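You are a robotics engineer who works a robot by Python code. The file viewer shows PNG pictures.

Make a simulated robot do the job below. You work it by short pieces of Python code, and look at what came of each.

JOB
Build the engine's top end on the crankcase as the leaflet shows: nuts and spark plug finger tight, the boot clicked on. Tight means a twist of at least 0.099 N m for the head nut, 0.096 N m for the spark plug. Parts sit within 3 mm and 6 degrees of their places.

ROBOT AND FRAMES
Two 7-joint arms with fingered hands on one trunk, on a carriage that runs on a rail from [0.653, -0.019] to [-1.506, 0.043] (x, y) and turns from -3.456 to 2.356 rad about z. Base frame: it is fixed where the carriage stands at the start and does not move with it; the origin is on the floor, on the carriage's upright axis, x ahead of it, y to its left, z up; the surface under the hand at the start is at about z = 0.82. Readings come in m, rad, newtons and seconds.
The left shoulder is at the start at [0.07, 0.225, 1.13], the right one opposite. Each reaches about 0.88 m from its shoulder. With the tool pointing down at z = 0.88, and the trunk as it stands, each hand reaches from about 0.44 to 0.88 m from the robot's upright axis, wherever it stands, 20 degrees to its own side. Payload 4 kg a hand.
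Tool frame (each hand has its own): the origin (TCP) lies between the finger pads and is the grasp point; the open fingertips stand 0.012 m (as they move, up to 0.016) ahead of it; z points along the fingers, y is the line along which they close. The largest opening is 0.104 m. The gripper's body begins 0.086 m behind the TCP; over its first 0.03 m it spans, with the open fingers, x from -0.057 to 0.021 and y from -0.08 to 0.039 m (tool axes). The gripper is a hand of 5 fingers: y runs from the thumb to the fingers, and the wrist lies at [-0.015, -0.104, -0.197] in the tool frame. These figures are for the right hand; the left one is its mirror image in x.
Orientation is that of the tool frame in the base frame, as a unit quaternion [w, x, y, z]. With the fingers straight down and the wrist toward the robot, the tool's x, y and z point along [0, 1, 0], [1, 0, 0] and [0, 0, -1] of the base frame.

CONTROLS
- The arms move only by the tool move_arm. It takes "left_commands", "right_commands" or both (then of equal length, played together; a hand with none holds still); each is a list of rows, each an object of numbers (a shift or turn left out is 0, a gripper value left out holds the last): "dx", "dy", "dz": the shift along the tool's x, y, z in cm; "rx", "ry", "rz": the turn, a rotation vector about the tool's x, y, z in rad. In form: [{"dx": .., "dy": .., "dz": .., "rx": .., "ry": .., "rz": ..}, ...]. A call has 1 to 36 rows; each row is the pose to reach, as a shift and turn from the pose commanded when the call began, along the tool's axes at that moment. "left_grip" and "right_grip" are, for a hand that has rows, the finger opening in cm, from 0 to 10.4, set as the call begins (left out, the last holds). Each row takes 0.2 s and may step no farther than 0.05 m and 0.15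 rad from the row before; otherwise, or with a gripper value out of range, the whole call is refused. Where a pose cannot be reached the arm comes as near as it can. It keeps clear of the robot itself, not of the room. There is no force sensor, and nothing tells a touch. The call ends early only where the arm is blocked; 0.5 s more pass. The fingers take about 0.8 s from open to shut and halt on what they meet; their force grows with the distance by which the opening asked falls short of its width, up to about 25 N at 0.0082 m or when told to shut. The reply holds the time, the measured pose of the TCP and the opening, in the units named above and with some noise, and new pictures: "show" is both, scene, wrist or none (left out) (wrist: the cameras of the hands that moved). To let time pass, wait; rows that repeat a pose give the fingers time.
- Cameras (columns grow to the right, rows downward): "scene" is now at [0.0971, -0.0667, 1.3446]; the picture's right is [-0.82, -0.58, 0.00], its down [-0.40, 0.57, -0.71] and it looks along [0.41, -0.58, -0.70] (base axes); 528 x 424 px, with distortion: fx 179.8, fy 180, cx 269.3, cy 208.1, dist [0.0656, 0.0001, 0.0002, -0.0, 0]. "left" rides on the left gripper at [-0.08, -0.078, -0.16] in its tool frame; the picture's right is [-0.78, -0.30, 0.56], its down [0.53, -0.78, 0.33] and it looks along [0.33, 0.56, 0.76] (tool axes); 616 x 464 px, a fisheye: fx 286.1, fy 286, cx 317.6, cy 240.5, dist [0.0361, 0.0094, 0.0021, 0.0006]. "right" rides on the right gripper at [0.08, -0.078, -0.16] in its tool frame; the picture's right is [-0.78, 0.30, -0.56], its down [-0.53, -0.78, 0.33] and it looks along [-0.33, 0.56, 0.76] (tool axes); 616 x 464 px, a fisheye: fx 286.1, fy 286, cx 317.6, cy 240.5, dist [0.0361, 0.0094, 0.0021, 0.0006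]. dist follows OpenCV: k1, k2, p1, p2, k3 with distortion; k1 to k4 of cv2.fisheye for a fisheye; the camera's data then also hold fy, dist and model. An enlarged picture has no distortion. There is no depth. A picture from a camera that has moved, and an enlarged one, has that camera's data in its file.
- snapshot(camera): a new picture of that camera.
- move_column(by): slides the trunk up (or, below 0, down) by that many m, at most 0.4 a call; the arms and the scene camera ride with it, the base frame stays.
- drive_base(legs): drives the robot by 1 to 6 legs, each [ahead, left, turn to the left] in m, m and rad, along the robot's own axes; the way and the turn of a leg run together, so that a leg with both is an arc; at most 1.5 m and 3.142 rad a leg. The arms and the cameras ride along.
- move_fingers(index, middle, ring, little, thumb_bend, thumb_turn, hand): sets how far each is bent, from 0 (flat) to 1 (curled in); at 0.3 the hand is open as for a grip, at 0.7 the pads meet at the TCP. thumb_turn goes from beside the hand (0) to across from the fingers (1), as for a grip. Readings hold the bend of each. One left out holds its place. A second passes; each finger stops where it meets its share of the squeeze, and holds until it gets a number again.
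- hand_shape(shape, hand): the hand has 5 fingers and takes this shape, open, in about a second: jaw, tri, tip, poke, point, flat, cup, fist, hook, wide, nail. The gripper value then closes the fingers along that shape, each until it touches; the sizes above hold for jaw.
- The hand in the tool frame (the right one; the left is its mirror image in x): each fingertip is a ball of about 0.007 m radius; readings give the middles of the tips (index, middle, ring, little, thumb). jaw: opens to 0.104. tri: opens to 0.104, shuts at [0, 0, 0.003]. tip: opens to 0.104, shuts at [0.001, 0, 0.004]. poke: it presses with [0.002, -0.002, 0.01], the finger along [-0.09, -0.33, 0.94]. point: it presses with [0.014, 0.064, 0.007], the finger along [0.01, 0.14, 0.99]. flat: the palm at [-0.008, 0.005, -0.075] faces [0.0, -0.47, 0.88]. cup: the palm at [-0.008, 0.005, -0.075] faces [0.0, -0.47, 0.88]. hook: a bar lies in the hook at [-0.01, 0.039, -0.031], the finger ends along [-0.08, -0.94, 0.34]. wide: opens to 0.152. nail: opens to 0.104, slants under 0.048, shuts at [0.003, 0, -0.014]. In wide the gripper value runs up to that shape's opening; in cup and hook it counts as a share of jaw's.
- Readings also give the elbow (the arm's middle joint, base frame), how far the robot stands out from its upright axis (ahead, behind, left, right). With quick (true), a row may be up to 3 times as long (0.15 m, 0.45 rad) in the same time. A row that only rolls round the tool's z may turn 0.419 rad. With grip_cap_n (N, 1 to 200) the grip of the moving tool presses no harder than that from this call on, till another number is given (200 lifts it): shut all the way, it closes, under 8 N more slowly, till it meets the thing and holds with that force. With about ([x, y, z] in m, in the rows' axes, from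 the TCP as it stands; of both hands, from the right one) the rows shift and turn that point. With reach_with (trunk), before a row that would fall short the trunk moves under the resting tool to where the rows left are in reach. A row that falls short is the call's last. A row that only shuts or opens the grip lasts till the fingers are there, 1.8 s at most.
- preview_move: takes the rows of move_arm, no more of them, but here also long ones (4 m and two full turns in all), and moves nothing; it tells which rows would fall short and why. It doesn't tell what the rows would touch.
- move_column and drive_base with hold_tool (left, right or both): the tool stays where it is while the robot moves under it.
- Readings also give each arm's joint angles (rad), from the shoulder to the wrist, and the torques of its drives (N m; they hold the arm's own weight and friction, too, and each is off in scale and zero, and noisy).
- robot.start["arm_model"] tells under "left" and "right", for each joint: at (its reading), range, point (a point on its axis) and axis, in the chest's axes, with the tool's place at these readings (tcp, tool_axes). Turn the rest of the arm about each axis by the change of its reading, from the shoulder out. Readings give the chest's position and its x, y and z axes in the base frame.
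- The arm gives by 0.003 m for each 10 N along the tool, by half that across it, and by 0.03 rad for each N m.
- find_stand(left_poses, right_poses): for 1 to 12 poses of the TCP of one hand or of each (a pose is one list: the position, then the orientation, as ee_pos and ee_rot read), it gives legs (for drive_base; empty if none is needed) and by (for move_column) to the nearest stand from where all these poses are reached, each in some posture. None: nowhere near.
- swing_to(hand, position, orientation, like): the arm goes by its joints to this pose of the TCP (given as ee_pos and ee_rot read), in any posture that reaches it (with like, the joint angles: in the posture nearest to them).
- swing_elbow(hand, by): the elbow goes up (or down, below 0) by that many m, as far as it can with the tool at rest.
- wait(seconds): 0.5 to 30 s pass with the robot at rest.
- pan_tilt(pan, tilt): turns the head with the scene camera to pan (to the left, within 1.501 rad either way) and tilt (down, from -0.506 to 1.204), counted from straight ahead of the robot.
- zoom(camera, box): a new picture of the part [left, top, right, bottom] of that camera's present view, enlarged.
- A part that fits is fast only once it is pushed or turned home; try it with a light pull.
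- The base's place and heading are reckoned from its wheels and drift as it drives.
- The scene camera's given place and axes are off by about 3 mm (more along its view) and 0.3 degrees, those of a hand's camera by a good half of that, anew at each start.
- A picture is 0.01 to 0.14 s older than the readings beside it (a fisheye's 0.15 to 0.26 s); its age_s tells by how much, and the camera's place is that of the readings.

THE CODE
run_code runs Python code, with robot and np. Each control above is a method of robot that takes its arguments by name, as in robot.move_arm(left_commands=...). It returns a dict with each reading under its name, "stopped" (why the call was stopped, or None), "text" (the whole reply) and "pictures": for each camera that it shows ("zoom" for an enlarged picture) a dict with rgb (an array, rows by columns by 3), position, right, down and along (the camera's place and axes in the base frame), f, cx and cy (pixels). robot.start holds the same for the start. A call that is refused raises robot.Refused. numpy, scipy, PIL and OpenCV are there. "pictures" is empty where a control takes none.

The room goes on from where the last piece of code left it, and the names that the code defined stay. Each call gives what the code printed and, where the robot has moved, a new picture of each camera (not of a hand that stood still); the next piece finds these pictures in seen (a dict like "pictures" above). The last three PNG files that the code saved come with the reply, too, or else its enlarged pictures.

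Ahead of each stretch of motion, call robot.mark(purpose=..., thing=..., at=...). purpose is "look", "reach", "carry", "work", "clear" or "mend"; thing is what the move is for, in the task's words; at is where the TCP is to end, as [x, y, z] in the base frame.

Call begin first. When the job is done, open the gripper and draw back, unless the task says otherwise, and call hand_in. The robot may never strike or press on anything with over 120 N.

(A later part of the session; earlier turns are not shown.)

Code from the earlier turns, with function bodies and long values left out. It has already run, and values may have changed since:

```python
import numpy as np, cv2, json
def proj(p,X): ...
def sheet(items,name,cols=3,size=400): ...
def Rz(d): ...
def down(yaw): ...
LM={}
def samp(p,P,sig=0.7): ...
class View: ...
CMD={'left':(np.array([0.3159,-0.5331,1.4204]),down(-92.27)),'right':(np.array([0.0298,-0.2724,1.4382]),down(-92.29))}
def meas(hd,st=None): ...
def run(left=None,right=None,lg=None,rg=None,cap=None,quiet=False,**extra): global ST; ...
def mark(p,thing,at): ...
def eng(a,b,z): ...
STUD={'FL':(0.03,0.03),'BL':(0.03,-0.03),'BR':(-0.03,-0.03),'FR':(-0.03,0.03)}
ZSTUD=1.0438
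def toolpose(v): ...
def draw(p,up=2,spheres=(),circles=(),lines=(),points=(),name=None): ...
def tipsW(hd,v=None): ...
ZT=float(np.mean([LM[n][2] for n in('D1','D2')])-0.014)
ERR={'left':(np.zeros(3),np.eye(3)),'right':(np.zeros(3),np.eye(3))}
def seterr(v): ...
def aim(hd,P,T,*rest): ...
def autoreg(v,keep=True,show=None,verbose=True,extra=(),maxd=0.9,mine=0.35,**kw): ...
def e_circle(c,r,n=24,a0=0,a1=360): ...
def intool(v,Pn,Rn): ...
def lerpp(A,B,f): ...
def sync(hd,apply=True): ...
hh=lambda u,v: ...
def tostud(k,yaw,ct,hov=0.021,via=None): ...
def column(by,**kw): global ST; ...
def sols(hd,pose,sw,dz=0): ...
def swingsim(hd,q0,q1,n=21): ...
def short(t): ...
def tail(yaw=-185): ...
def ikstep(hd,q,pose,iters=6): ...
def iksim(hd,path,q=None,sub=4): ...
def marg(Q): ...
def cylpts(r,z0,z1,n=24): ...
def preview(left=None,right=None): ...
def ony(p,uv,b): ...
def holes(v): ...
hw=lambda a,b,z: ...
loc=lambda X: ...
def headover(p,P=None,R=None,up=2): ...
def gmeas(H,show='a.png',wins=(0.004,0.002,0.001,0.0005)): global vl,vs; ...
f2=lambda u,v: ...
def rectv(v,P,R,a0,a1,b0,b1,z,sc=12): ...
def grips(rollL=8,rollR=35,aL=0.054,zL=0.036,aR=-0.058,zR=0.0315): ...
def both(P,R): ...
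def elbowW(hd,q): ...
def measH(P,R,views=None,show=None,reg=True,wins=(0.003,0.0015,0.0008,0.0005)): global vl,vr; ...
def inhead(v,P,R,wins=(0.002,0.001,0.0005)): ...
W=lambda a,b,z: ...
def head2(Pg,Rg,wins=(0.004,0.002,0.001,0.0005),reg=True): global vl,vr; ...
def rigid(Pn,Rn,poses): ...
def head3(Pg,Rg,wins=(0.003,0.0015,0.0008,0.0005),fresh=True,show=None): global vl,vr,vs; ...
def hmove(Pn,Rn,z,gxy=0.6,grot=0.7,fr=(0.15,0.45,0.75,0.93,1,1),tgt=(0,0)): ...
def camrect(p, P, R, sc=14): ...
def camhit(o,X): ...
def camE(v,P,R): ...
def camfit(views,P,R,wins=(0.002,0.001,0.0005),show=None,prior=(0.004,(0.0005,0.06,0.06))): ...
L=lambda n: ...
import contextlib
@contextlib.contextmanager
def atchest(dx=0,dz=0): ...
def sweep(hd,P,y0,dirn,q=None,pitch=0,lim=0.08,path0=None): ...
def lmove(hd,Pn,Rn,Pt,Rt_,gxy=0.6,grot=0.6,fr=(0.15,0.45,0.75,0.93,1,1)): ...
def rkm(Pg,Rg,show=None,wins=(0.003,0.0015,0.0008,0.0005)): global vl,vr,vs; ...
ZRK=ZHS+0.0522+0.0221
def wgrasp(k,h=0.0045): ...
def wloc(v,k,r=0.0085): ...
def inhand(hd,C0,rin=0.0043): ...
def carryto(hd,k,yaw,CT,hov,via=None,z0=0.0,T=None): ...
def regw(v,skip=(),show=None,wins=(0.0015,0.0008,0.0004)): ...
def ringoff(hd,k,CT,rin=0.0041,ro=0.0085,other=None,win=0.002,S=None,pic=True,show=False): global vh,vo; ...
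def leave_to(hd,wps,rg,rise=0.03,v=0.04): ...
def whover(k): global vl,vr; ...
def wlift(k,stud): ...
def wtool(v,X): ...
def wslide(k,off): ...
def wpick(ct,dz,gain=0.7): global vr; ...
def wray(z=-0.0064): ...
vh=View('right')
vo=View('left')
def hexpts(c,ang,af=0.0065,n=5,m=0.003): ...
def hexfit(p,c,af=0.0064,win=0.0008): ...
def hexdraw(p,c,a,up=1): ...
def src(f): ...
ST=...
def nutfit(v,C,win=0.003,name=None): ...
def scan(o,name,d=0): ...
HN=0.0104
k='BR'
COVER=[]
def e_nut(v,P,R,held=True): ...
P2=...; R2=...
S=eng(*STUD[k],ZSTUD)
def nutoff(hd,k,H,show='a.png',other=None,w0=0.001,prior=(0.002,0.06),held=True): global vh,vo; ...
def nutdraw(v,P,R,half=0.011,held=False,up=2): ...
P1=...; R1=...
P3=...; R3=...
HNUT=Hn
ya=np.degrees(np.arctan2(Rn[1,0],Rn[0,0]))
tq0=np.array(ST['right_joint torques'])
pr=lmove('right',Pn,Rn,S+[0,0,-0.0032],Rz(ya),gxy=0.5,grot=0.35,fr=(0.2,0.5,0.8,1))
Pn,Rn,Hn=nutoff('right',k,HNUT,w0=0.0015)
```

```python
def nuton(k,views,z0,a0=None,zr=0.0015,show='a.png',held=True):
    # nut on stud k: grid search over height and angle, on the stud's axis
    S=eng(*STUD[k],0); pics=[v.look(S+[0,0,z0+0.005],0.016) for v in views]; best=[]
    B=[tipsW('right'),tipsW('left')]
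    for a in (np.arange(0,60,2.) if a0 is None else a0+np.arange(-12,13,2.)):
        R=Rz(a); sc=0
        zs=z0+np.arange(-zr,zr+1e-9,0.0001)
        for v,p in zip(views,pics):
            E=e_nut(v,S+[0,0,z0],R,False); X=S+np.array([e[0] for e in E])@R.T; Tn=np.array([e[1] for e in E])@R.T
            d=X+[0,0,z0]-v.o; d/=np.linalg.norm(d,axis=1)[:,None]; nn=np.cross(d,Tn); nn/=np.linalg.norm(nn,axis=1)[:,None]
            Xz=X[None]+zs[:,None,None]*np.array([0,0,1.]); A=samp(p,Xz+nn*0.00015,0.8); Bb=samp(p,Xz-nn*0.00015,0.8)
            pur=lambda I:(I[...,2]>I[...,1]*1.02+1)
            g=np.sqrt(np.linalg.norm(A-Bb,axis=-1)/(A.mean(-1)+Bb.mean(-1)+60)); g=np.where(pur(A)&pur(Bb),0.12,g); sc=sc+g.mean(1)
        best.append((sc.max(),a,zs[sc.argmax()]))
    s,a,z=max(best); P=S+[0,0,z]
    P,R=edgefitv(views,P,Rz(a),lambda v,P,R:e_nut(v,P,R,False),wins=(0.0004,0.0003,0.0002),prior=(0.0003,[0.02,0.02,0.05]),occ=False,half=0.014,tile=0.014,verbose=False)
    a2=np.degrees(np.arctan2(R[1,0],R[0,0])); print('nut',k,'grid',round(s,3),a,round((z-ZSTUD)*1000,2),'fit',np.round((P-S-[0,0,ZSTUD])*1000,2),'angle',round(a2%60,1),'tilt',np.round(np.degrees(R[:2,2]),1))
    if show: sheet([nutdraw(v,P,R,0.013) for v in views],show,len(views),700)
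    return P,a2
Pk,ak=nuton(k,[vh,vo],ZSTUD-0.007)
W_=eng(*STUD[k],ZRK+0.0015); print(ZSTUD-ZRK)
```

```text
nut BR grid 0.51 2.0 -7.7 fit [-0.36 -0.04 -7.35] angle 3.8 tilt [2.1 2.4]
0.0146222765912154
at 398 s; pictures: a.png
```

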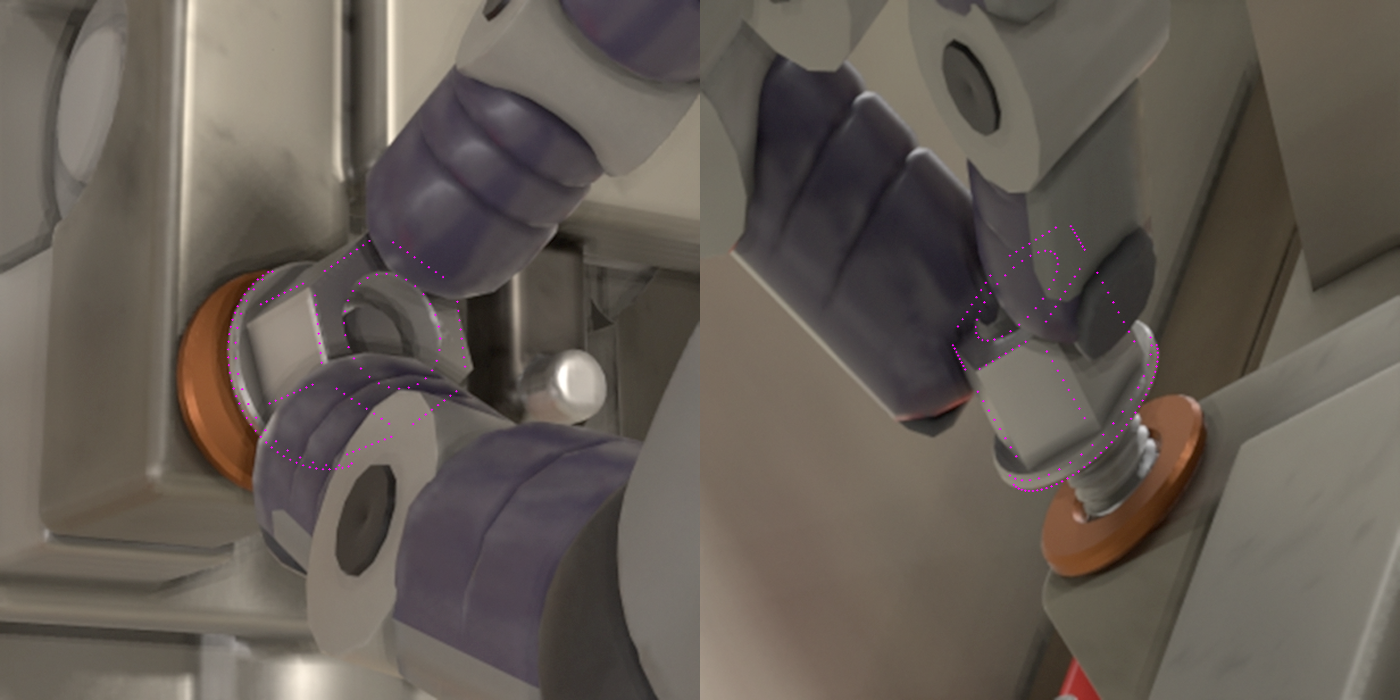

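```python
ERR['right']=(np.array([0.0018,0.002,-0.002]),np.eye(3))
CP=np.array([0.0007,0,0.0])
def atstud(k,yaw,z,hd='right'):
    T=down(yaw); return aim(hd,eng(*STUD[k],z)-T@(CP*([1,1,1] if hd=='right' else [-1,1,1])),T)
zg=ZSTUD-0.0075+HN+0.0008
tg=atstud(k,63,zg); P,T=CMD['right']
up=(np.r_[tg[0][:2],P[2]+0.001],tg[1])
pr=[lerpp((P+[0,0,0.001],T),up,0.15),lerpp((P+[0,0,0.001],T),up,0.6),lerpp(up,tg,0.1),lerpp(up,tg,0.6),tg,tg]
mark('reach','head nut',tg[0])
run(right=pr,rg=2.4,cap=200); print(ST['right_fingertips'])
vh=View('right'); vo=View('left'); regw(vh,skip=[k]); regw(vo,skip=[k]); P,T=seterr(vh); print('stud in tool',np.round(T.T@(S-P)*1000,2))
Pk,ak=nuton(k,[vh,vo],ZSTUD-0.008,zr=0.003)
```

```text
t 398.9
right at [ 0.4539 -0.4933  1.0461] err mm [ 0.7  1.6 -3.8] rot mrad [-1.   4.4 -1.3] gap 0.0261 q [1.171, -0.01, -1.499, 0.922, 1.836, -1.538, -1.824] elbow [0.183, -0.3893, 1.3054] chest z 1.4384
  > right joints allow a turn about the tool's z of: [4.363, -1.396]
[[-0.0005, 0.0193, 0.0044], [-0.0081, -0.0048, -0.0472], [-0.0251, -0.0072, -0.0562], [-0.0353, -0.0087, -0.0626], [-0.0003, -0.0203, 0.0029]]
   right regw ['N1', 'N3', 'N4'] shift at studs [-0.36  0.23  0.16]
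   left regw ['scF', 'hold', 'N1', 'N4'] shift at studs [-0.04 -0.12  0.37]
right true [ 0.455  -0.4921  1.0494] err mm [ 1.83  2.77 -0.55] rot [ 2.3  3.6 -3.5]
stud in tool [ 0.36 -0.7   5.16]
nut BR grid 0.652 12.0 -8.2 fit [-0.38 -0.17 -8.26] angle 10.9 tilt [0.5 0.4]
at 399 s; pictures: scene, right, a.png
```

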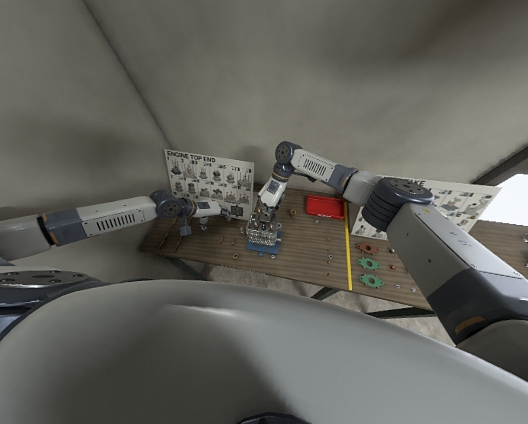

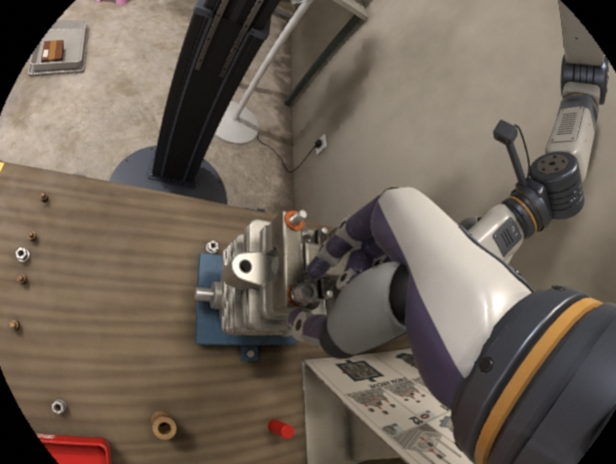

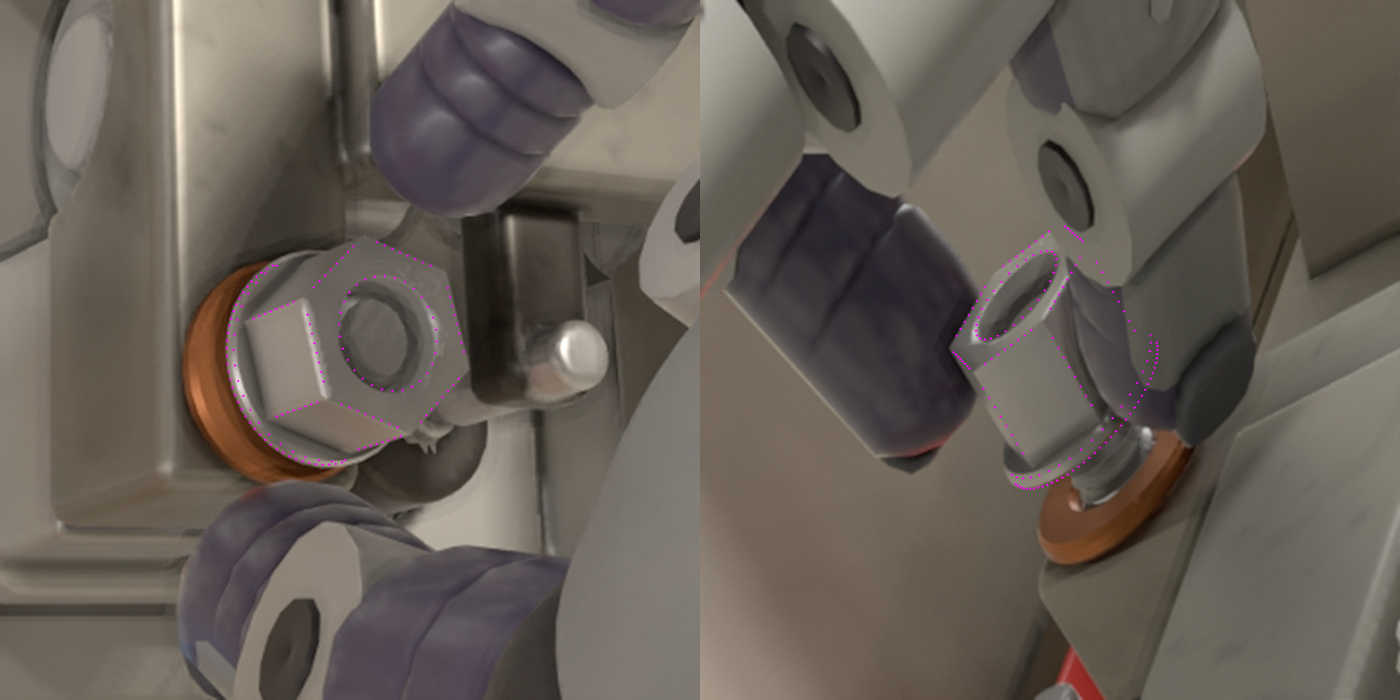

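```python
def yawof(T): return np.degrees(np.arctan2(T[1,1],T[0,1]))
def roll(hd,dy,rate=17,dz=0,start=None,ramp=2):
    P,T=start or CMD[hd]; n=int(np.ceil(abs(dy)/rate))+ramp
    w=np.array([min(1,(i+1)/(ramp+1),(n-i)/(ramp+1)) for i in range(n)]); f=np.cumsum(w)/w.sum()
    return [(P+[0,0,dz*x],T@Rz(-dy*x)) for x in f]
pr=[CMD['right']]+roll('right',-165)
print(len(pr),short(preview(right=pr)),yawof(pr[-1][1]))
mark('work','head nut',CMD['right'][0])
tq0=np.array(ST['right_joint torques'])
run(right=pr,rg=0,cap=10); print(ST['right_fingertips'])
vh=View('right'); vo=View('left'); regw(vh,skip=[k]); regw(vo,skip=[k]); P,T=seterr(vh); print('stud in tool',np.round(T.T@(S-P)*1000,2))
Pk,ak=nuton(k,[vh,vo],ZSTUD-0.009,zr=0.003)
```

```text
13 every row is in reach -101.99999999999999
t 403.0
right at [ 0.4537 -0.4946  1.047 ] err mm [ 0.5  0.3 -2.9] rot mrad [-2.6 -5.8 -1. ] gap 0.0115 q [0.833, 0.101, -1.393, 1.682, 0.188, -1.714, 1.536] elbow [0.1478, -0.3277, 1.212] chest z 1.438
  > right joints allow a turn about the tool's z of: [0.524, -4.189]
[[0.0011, 0.0096, 0.0034], [-0.0075, -0.0024, -0.0592], [-0.0247, -0.0048, -0.065], [-0.0373, -0.0038, -0.0698], [0.0002, -0.0135, 0.0024]]
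   right regw ['scF', 'hold', 'N1', 'N4'] shift at studs [ 0.4  -0.18 -1.88]
   left regw ['scF', 'hold', 'N1', 'N4'] shift at studs [-0.06 -0.05  0.35]
right true [ 0.4529 -0.4939  1.048 ] err mm [-0.33  1.   -1.88] rot [-7.1 -1.1 -0.4]
stud in tool [ 1.19 -1.63  3.82]
nut BR grid 0.519 50.0 -8.7 fit [-0.04  0.02 -8.74] angle 47.1 tilt [-0.6  0.4]
at 403 s; pictures: scene, right, a.png
```

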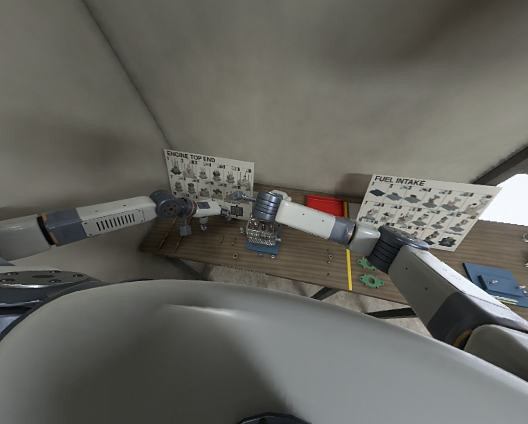

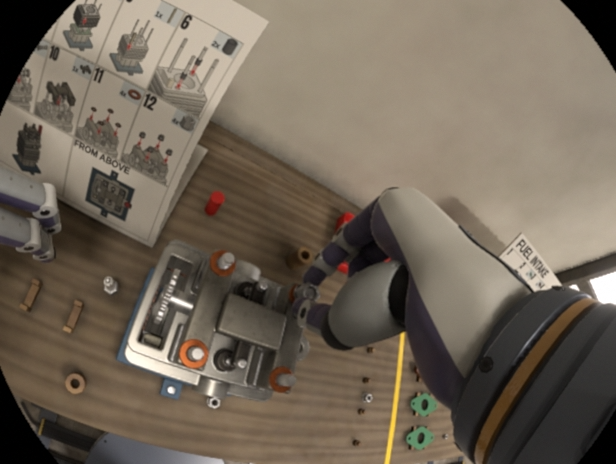

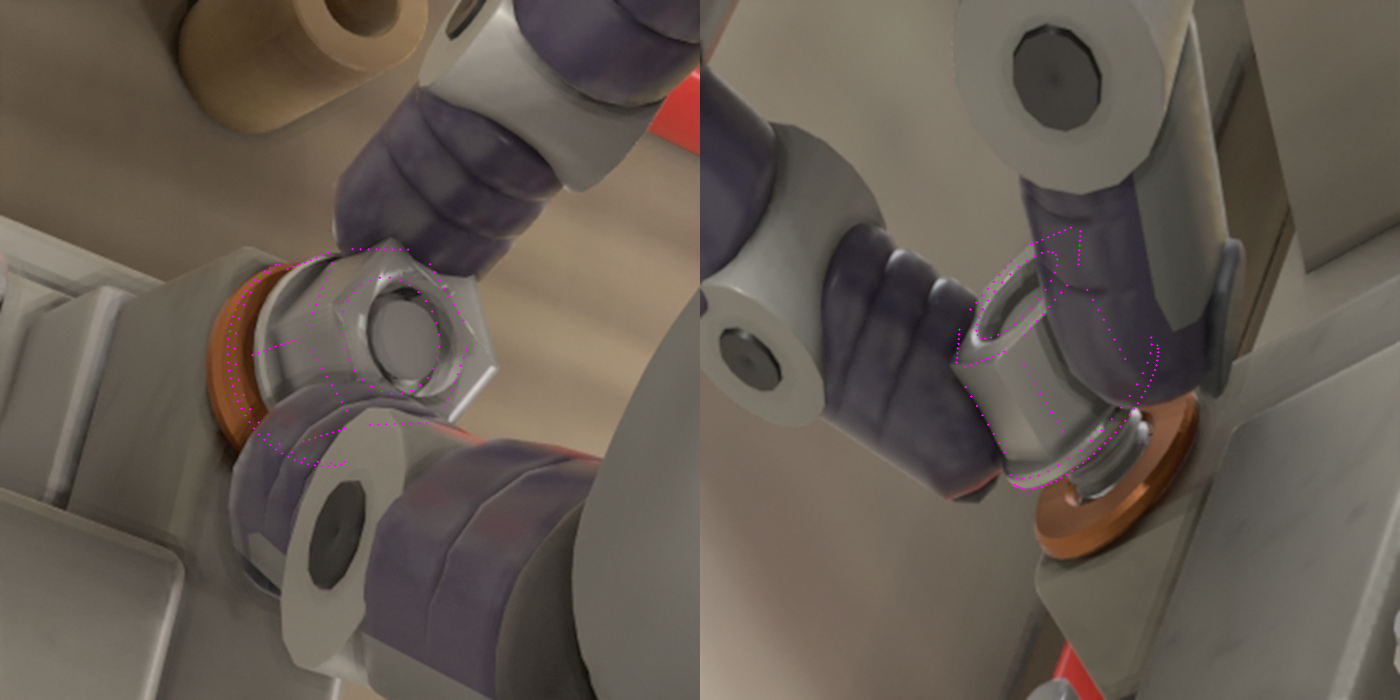

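```python
VL=vo
def leftview():
    v=View('left'); v.o=VL.o.copy(); v.R=VL.R.copy(); return v
def tipdraw(v,X,half=0.025,hd='right',pose=None):
    P,T=pose or meas(hd); W=P+np.array(ST[hd+'_fingertips'])[[0,4]]@T.T
    return draw(v.look(X,half),2,spheres=[(x,0.007) for x in W],circles=[(np.r_[X[:2],ZRK+0.0015],0.0085)])
vs=View('scene'); autoreg(vs,keep=False,win=.004,mine=.3)
print(meas('right')[0],tipsW('right')[[0,4]])
sheet([tipdraw(vo,S),tipdraw(vs,S)],'a.png',2,800)
```

```text
scene reg [ 0.14 -0.12 -0.1  -0.04 -0.24 -0.17] {'scF': 0.04, 'hold': 0.05, 'N1': 0.06, 'N4': 0.06}
[ 0.4537 -0.4946  1.047 ] [[ 0.4528 -0.5042  1.0436]
 [ 0.4567 -0.4814  1.0446]]
at 403 s; pictures: a.png
```

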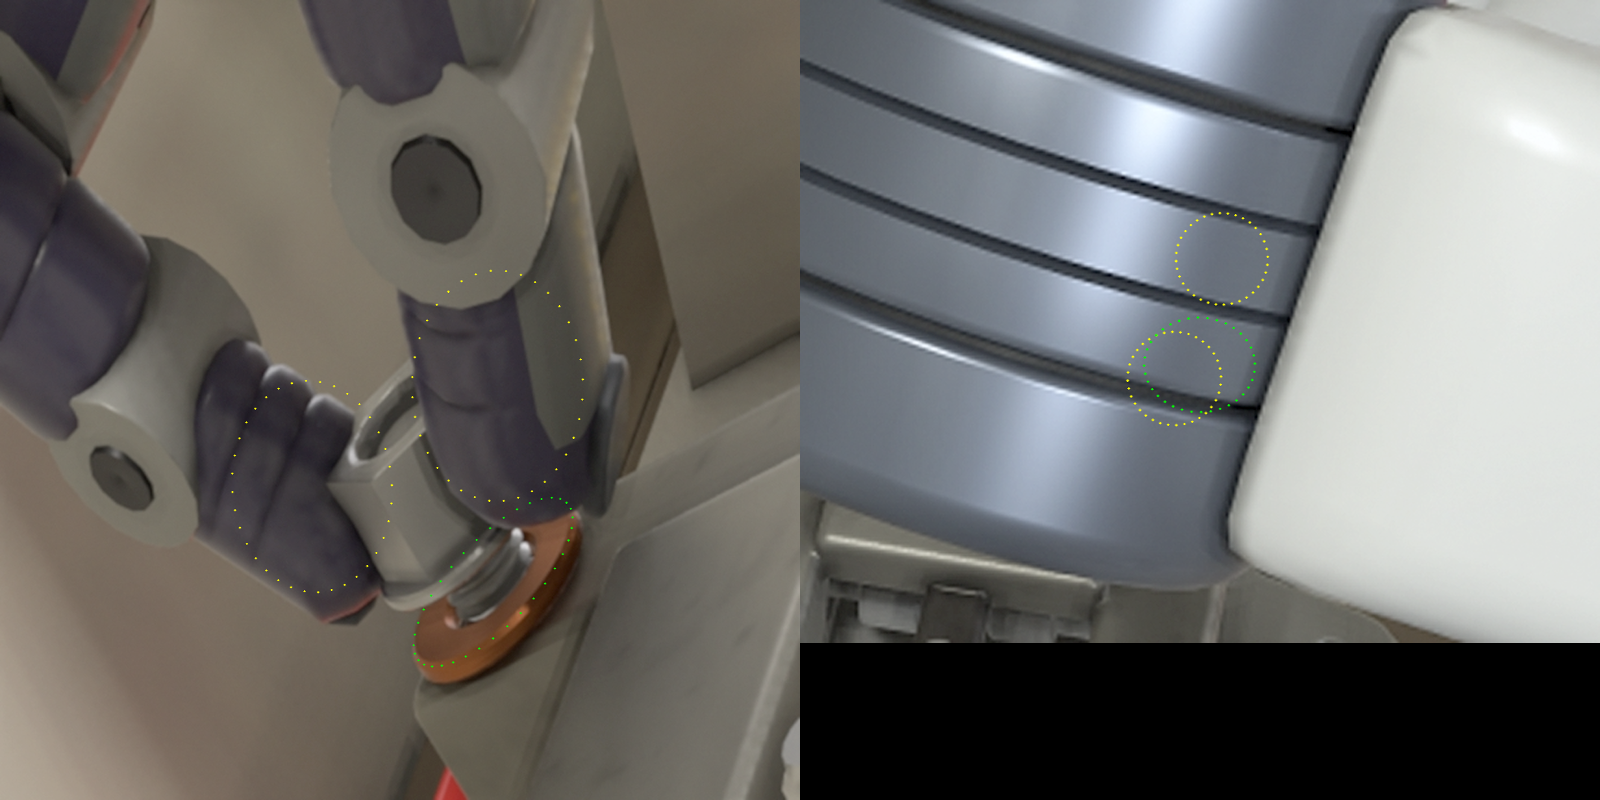

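```python
P,T=CMD['right']; ZC=P[2]
pr=[(P,T)]+roll('right',102,rate=22,dz=0.0015,ramp=1)
P1,T1=pr[-1]; YO=0
tgt=P1+T1@np.array([0,-0.009,0])+[0,0,-0.0015]
pr+=[((P1+tgt)/2,T1),(tgt,T1)]
print(len(pr),yawof(T1))
mark('reach','head nut',tgt)
run(right=pr,rg=4.0,cap=200); print(ST['right_fingertips'])
def reglocal(v,k,skip=()):
    # register a hand camera on the bare studs and the washers' rims
    E=[]
    for kk in STUD:
        Sx=eng(*STUD[kk],ZSTUD); c=v.o-Sx; ca=np.degrees(np.arctan2(c[1],c[0]))
        if kk not in COVER and kk!=k: E+=e_circle(Sx,0.003,14)
    return E
vo=leftview(); vh=View('right'); regw(vh,skip=[k]); P,T=seterr(vh); print('stud in tool',np.round(T.T@(S-P)*1000,2))
Pk,ak=nuton(k,[vh,vo],ZSTUD-0.009,zr=0.002)
```

```text
9 1.5033703436711296e-15
t 406.1
right at [ 0.4446 -0.4949  1.0471] err mm [ 0.4 -0.  -2.8] rot mrad [-1.4 -1.4  2.8] gap 0.042 q [1.159, 0.361, -1.592, 1.52, 1.524, -0.813, -0.571] elbow [0.0577, -0.3671, 1.3065] chest z 1.4396
  > right joints allow a turn about the tool's z of: [3.316, -2.443]
[[0.0002, 0.0269, 0.0029], [-0.0083, -0.0047, -0.0481], [-0.0258, -0.0068, -0.0556], [-0.0361, -0.0082, -0.0624], [-0.0001, -0.0282, 0.0034]]
   right regw ['scF', 'hold', 'N1'] shift at studs [-0.35  0.33  0.91]
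right true [ 0.4474 -0.4931  1.0477] err mm [ 3.26  1.78 -2.24] rot [-4.3 -2.   3.6]
stud in tool [0.53 6.91 3.48]
nut BR grid 0.742 28.0 -9.0 fit [-0.14  0.12 -8.87] angle 27.0 tilt [0.1 0.1]
at 406 s; pictures: scene, right, a.png
```

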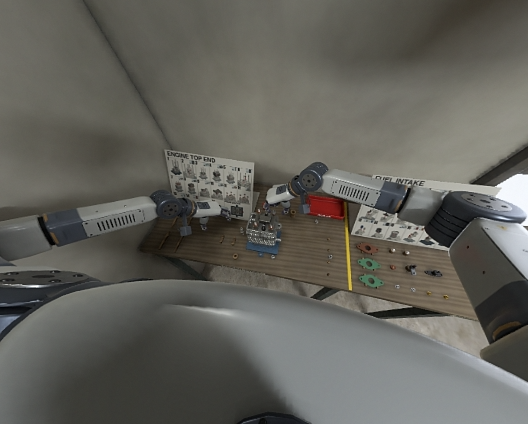

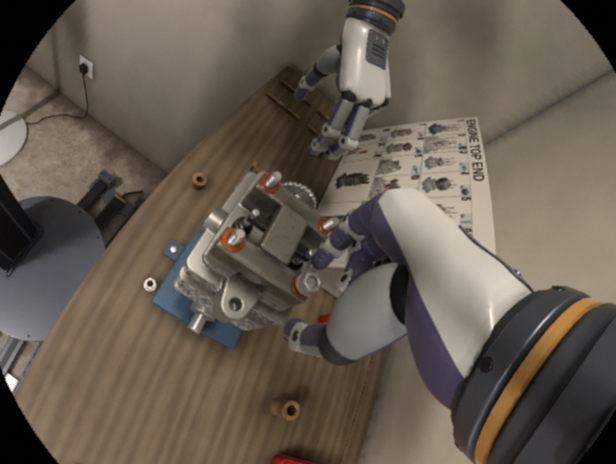

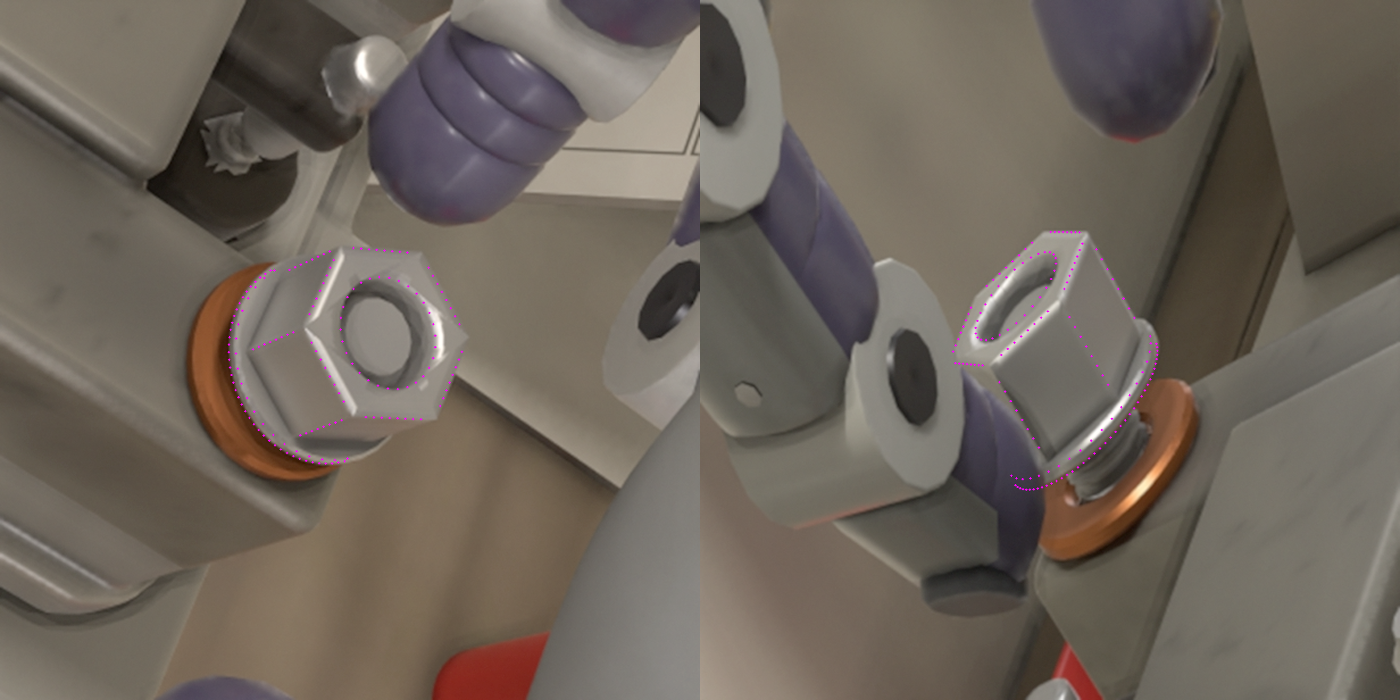

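```python
def orbit(hd,C,T,tip,r,turns,dz,phi0,step=30,r0=0.02,rend=0.02):
    # C: commanded TCP place for which the TCP lies on the axis; tip: the fingertip in the tool; clockwise from above
    n=int(round(turns*360/step)); out=[]; off=T@np.array([tip[0],tip[1],0])
    for i in range(1,n+2):
        ph=np.radians(phi0+step*0.5-step*i); rr=r
        if i==1: rr=(r0+r)/2-0.001; ph=np.radians(phi0-step*0.3)
        if i==n+1: rr=r+0.003; ph=np.radians(phi0-step*n+step*0.0)
        out.append((C-off+rr*np.array([np.cos(ph),np.sin(ph),0])+[0,0,dz*min(1,i/n)],T))
    return out
P,T=CMD['right']; Cc=np.r_[S[:2]-np.array([0.0023,0.0016]),P[2]]
tip=np.array([0.0002,0.0269])
pr=orbit('right',Cc,T,tip,0.0133,2,-0.0022,0)
end=(Cc+[0,0,-0.0022],T); pr+=[lerpp(pr[-1],end,0.6),end]
print(len(pr),[np.round((p[0]+T@np.r_[tip,0]-Cc)*1000,1) for p in pr[:4]+pr[-5:]])
mark('work','head nut',end[0])
run(right=pr); print(ST['right_fingertips'])
vo=leftview(); vh=View('right'); regw(vh,skip=[k]); P,T=seterr(vh); print('stud in tool',np.round(T.T@(S-P)*1000,2))
Pk,ak=nuton(k,[vh,vo],ZSTUD-0.011,zr=0.003)
```

```text
27 [array([15.5, -2.4, -0.1]), array([ 9.4, -9.4, -0.2]), array([  3.4, -12.8,  -0.3]), array([ -3.4, -12.8,  -0.4]), array([ 9.4,  9.4, -2.1]), array([12.8,  3.4, -2.2]), array([16.3,  0. , -2.2]), array([22.7,  0.1, -2.2]), array([26.9,  0.2, -2.2])]
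t 411.8
right at [ 0.4532 -0.4942  1.0449] err mm [ 1.1 -0.  -2.8] rot mrad [-2.8 -0.   2.8] gap 0.0398 q [1.157, 0.337, -1.595, 1.506, 1.511, -0.812, -0.555] elbow [0.0675, -0.3703, 1.3029] chest z 1.4404
  > right joints allow a turn about the tool's z of: [3.316, -2.443]
[[0.0005, 0.0266, 0.0033], [-0.0083, -0.0047, -0.0481], [-0.0258, -0.0068, -0.0556], [-0.0361, -0.0082, -0.0624], [-0.0001, -0.0282, 0.0034]]
   right regw ['scF', 'hold', 'N1'] shift at studs [-0.11  0.25  0.82]
right true [ 0.4525 -0.493   1.0452] err mm [ 0.48  1.18 -2.5 ] rot [-3.  -0.7  1.1]
stud in tool [0.42 1.82 1.  ]
nut BR grid 0.739 0.0 -9.5 fit [-0.16  0.16 -9.12] angle 59.2 tilt [ 0.5 -0.2]
at 412 s; pictures: scene, right, a.png
```

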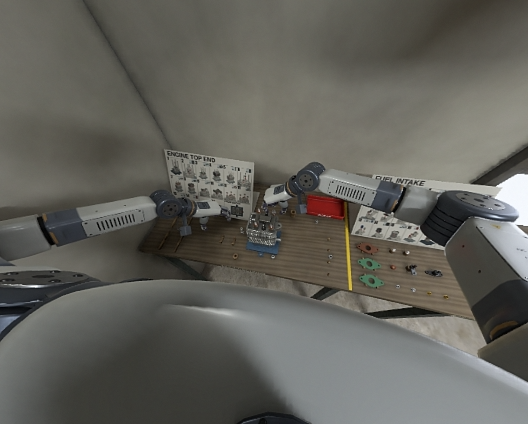

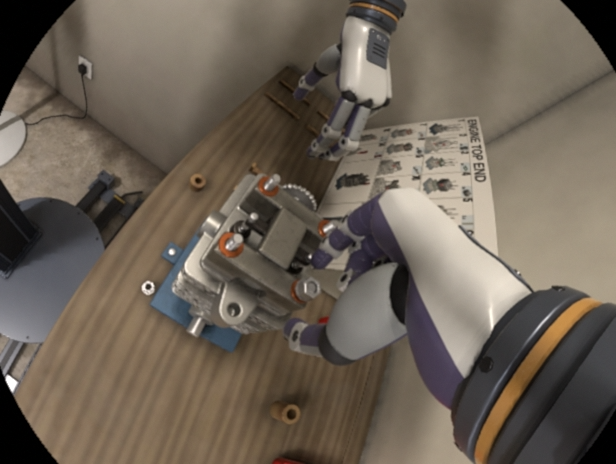

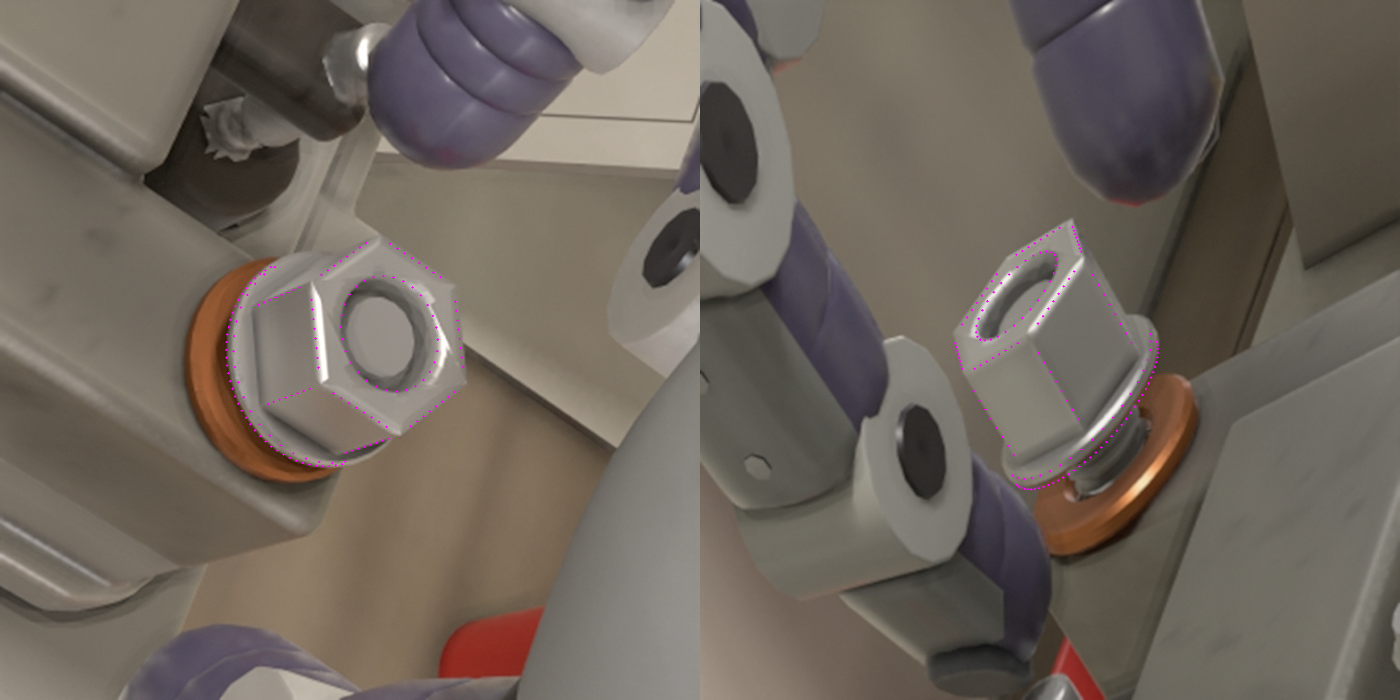

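```python
EXY=np.array([0.0015,0.0017,-0.0022])
def hold(k,yaw,z,hd='right'): return (eng(*STUD[k],z)-EXY,down(yaw))
def prof(n,ramp=1):
    w=np.array([min(1,(i+1)/(ramp+1),(n-i)/(ramp+1)) for i in range(n)]); return np.cumsum(w)/w.sum()
def twist(hd,dy,dz=0,cap=12,rate=22,quiet=True):
    P,T=CMD[hd]; n=int(np.ceil(abs(dy)/rate))+1
    ps=[(P,T)]+[(P+[0,0,dz*f],T@Rz(-dy*f)) for f in prof(n)]
    ok=run(**{hd:ps,hd[0]+'g':0},cap=cap,quiet=quiet); tp=np.array(ST[hd+'_fingertips'])[[0,4]]
    print('twist to',round(yawof(CMD[hd][1])),'t',ST['t'],'gap',ST[hd+'_finger_gap'],'tips',np.round(tp*1000,1).tolist(),'tq',ST[hd+'_joint torques'][4:]); return ok
def rewind(hd,dy,Pend,op=2.6,lift=0.003,rate=23,quiet=True):
    P,T=CMD[hd]; n=int(np.ceil(abs(dy)/rate))+1; F=prof(n)
    ps=[(P,T)]+[(P+(Pend-P)*f+[0,0,lift*min(1,(i+1)/2,(n-1-i)/2)],T@Rz(-dy*f)) for i,f in enumerate(F)]
    ok=run(**{hd:ps,hd[0]+'g':op},cap=200,quiet=quiet); print('back to',round(yawof(CMD[hd][1])),'t',ST['t']); return ok
zt=ZSTUD-0.0091+HN+0.0018
g=hold(k,0,zt); print(g[0]-CMD['right'][0])
mark('work','head nut',g[0])
run(right=[g],rg=2.4,quiet=True)
twist('right',-104,dz=-0.0003)
Pk,ak=nuton(k,[leftview()],ZSTUD-0.0095,a0=-95,zr=0.001,show=None)
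rewind('right',189,hold(k,85,zt-0.0004)[0])
vo=leftview(); vh=View('right'); regw(vh,skip=[k]); P,T=seterr(vh); print('stud in tool',np.round(T.T@(S-P)*1000,2))
Pk,ak=nuton(k,[vh,vo],ZSTUD-0.0095,zr=0.001)
```

```text
[ 0.0008 -0.0001  0.0018]
twist to -104 t 416.0 gap 0.008 tips [[0.9, 9.1, 4.1], [-1.3, -13.5, 2.2]] tq [-0.17, 0.33, 0.1]
nut BR grid 0.253 -105.0 -10.0 fit [ -0.12   0.09 -10.07] angle 13.4 tilt [0.9 0.2]
back to 85 t 419.7
   right regw ['N1', 'N3', 'N4'] shift at studs [ 0.26  0.44 -0.2 ]
right true [ 0.4557 -0.4909  1.0474] err mm [ 2.83  3.35 -1.73] rot [ 4.  -6.4 -1.2]
stud in tool [ 1.2  -1.78  3.15]
nut BR grid 0.704 20.0 -9.2 fit [-0.38 -0.05 -9.35] angle 21.1 tilt [ 0.3 -0.5]
at 420 s; pictures: scene, right, a.png
```

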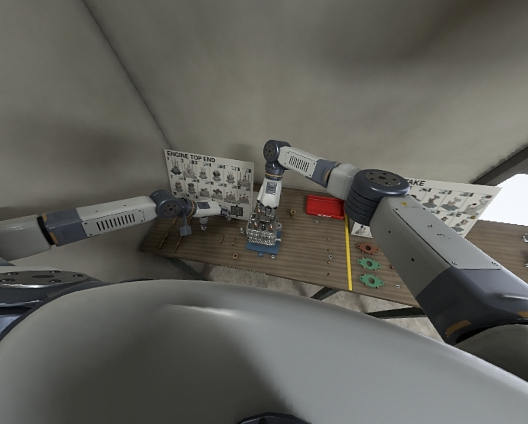

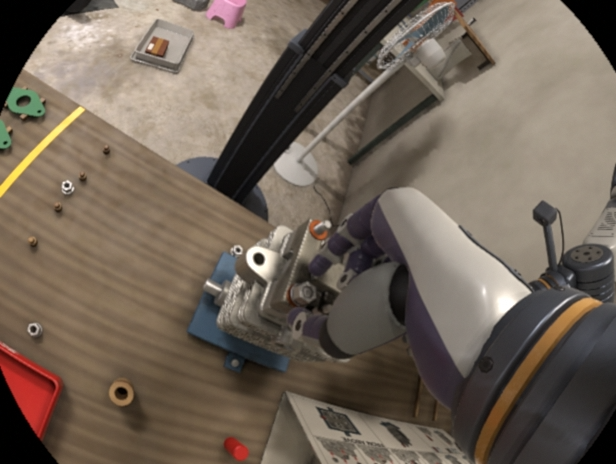

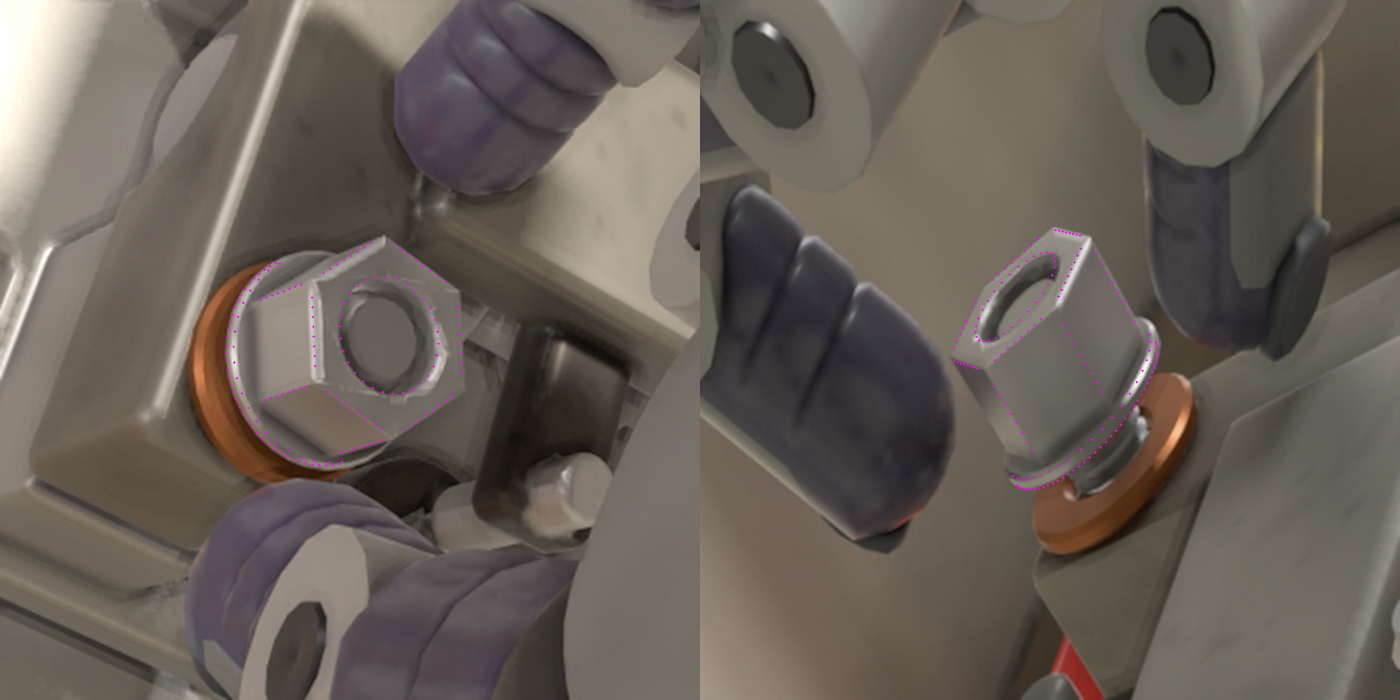

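```python
def look_nut(k,zprev,hd='right',zr=0.0009,show='a.png'):
    global vo,vh
    vo=leftview(); vh=View(hd)
    with contextlib.redirect_stdout(io.StringIO()):
        regw(vh,skip=COVER+[k]); P,T=seterr(vh)
    Pk,ak=nuton(k,[vh,vo],zprev,zr=zr,show=show); print('    stud in tool',np.round(T.T@(eng(*STUD[k],ZSTUD)-P)*1000,2))
    return Pk[2],ak
import io
zn=Pk[2]
for i in range(3):
    mark('work','head nut',CMD['right'][0])
    if not twist('right',-189,dz=-0.0006): break
    if not rewind('right',189,hold(k,85,zn-0.0006+HN+0.0018)[0]): break
    zn,an=look_nut(k,zn-0.0006)
```

```text
twist to -104 t 423.4 gap 0.0114 tips [[2.3, 9.5, 4.0], [0.0, -12.4, 1.6]] tq [-0.23, 0.37, 0.2]
back to 85 t 426.9
nut BR grid 0.558 4.0 -9.25 fit [ 0.24  0.16 -9.24] angle 2.5 tilt [-1.7 -0.1]
    stud in tool [ 1.82 -0.79 11.01]
twist to -104 t 430.6 gap 0.0087 tips [[2.3, 9.3, 3.7], [0.4, -12.4, 2.9]] tq [-0.36, 0.58, 0.26]
back to 85 t 434.3
nut BR grid 0.665 20.0 -10.44 fit [ -0.59  -0.11 -10.43] angle 21.6 tilt [ 0.6 -0.6]
    stud in tool [ 0.01 -0.9   2.17]
twist to -104 t 438.0 gap 0.0082 tips [[1.4, 9.9, 4.0], [-0.5, -11.3, 1.6]] tq [-0.38, 0.08, 0.08]
back to 85 t 441.7
nut BR grid 0.708 18.0 -11.63 fit [ -0.47  -0.3  -11.22] angle 18.4 tilt [0.7 1. ]
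    stud in tool [ 0.59 -1.27  1.61]
at 442 s; pictures: scene, right, a.png
```

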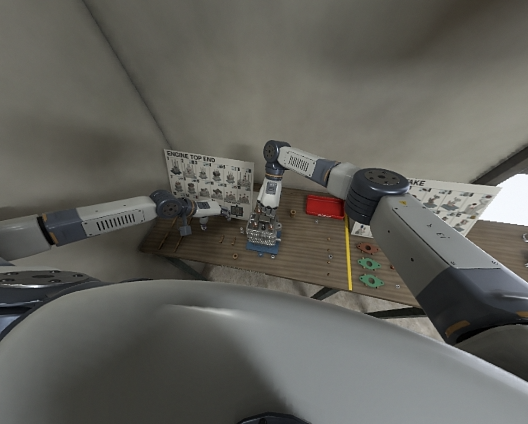

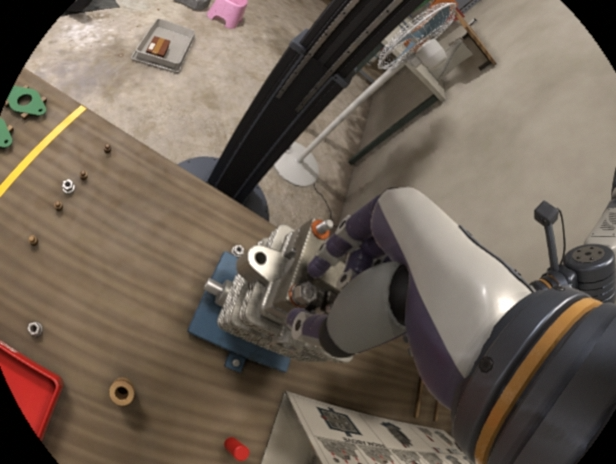

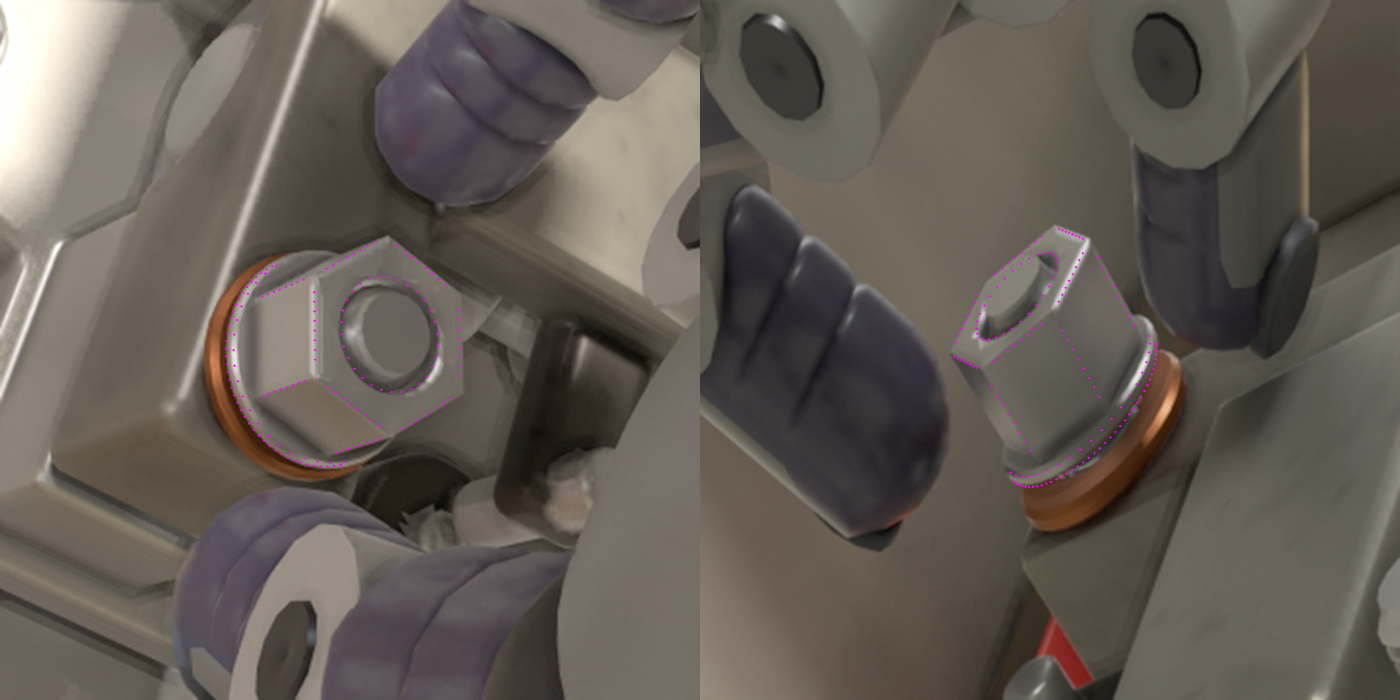

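```python
def look_nut(k,zprev,hd='right',zr=0.0008,show='a.png'):
    global vo,vh
    vo=leftview(); vh=View(hd); P,T=toolpose(vh)
    Pk,ak=nuton(k,[vo],zprev,zr=zr,show=None)
    # the hand camera, shifted sideways only, onto the nut just found
    P2,R2=edgefitv([vh],Pk,Rz(ak),lambda v,P,R:e_nut(v,P,R,False),wins=(0.003,0.002,0.001,0.0005,0.0003),prior=([0.003,0.003,0.0001],[0.002,0.002,0.1]),occ=False,half=0.016,tile=0.016,verbose=False)
    print('    nut in tool',np.round(T.T@(P2+[0,0,HN]-P)*1000,2),'angle by hand cam',round(np.degrees(np.arctan2(R2[1,0],R2[0,0]))%60,1))
    if show: sheet([nutdraw(vh,P2,R2,0.013),nutdraw(vo,Pk,Rz(ak),0.013)],show,2,700)
    return Pk[2],ak
ZMIN=1.0440
for i in range(2):
    mark('work','head nut',CMD['right'][0])
    if not twist('right',-189,dz=-0.0005): break
    if not rewind('right',189,hold(k,85,max(ZMIN,zn-0.0006+HN+0.0018))[0]): break
    zn,an=look_nut(k,zn-0.0006)
```

```text
twist to -104 t 445.3 gap 0.0085 tips [[2.2, 10.8, 4.5], [-0.3, -10.5, 2.3]] tq [-0.47, 0.81, 0.32]
back to 85 t 449.8
nut BR grid 0.357 26.0 -11.52 fit [ -0.36   0.23 -11.72] angle 22.0 tilt [-0.1 -0.8]
    nut in tool [ 2.43 -3.37 -0.51] angle by hand cam 21.0
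twist to -104 t 453.4 gap 0.007 tips [[0.8, 10.5, 3.1], [-1.3, -11.9, 2.9]] tq [-0.72, 0.37, 0.29]
back to 85 t 457.0
nut BR grid 0.39 24.0 -11.62 fit [ -0.28  -0.04 -11.77] angle 23.2 tilt [-0.4 -0.5]
    nut in tool [ 1.93 -1.72  1.01] angle by hand cam 22.5
at 457 s; pictures: scene, a.png
```

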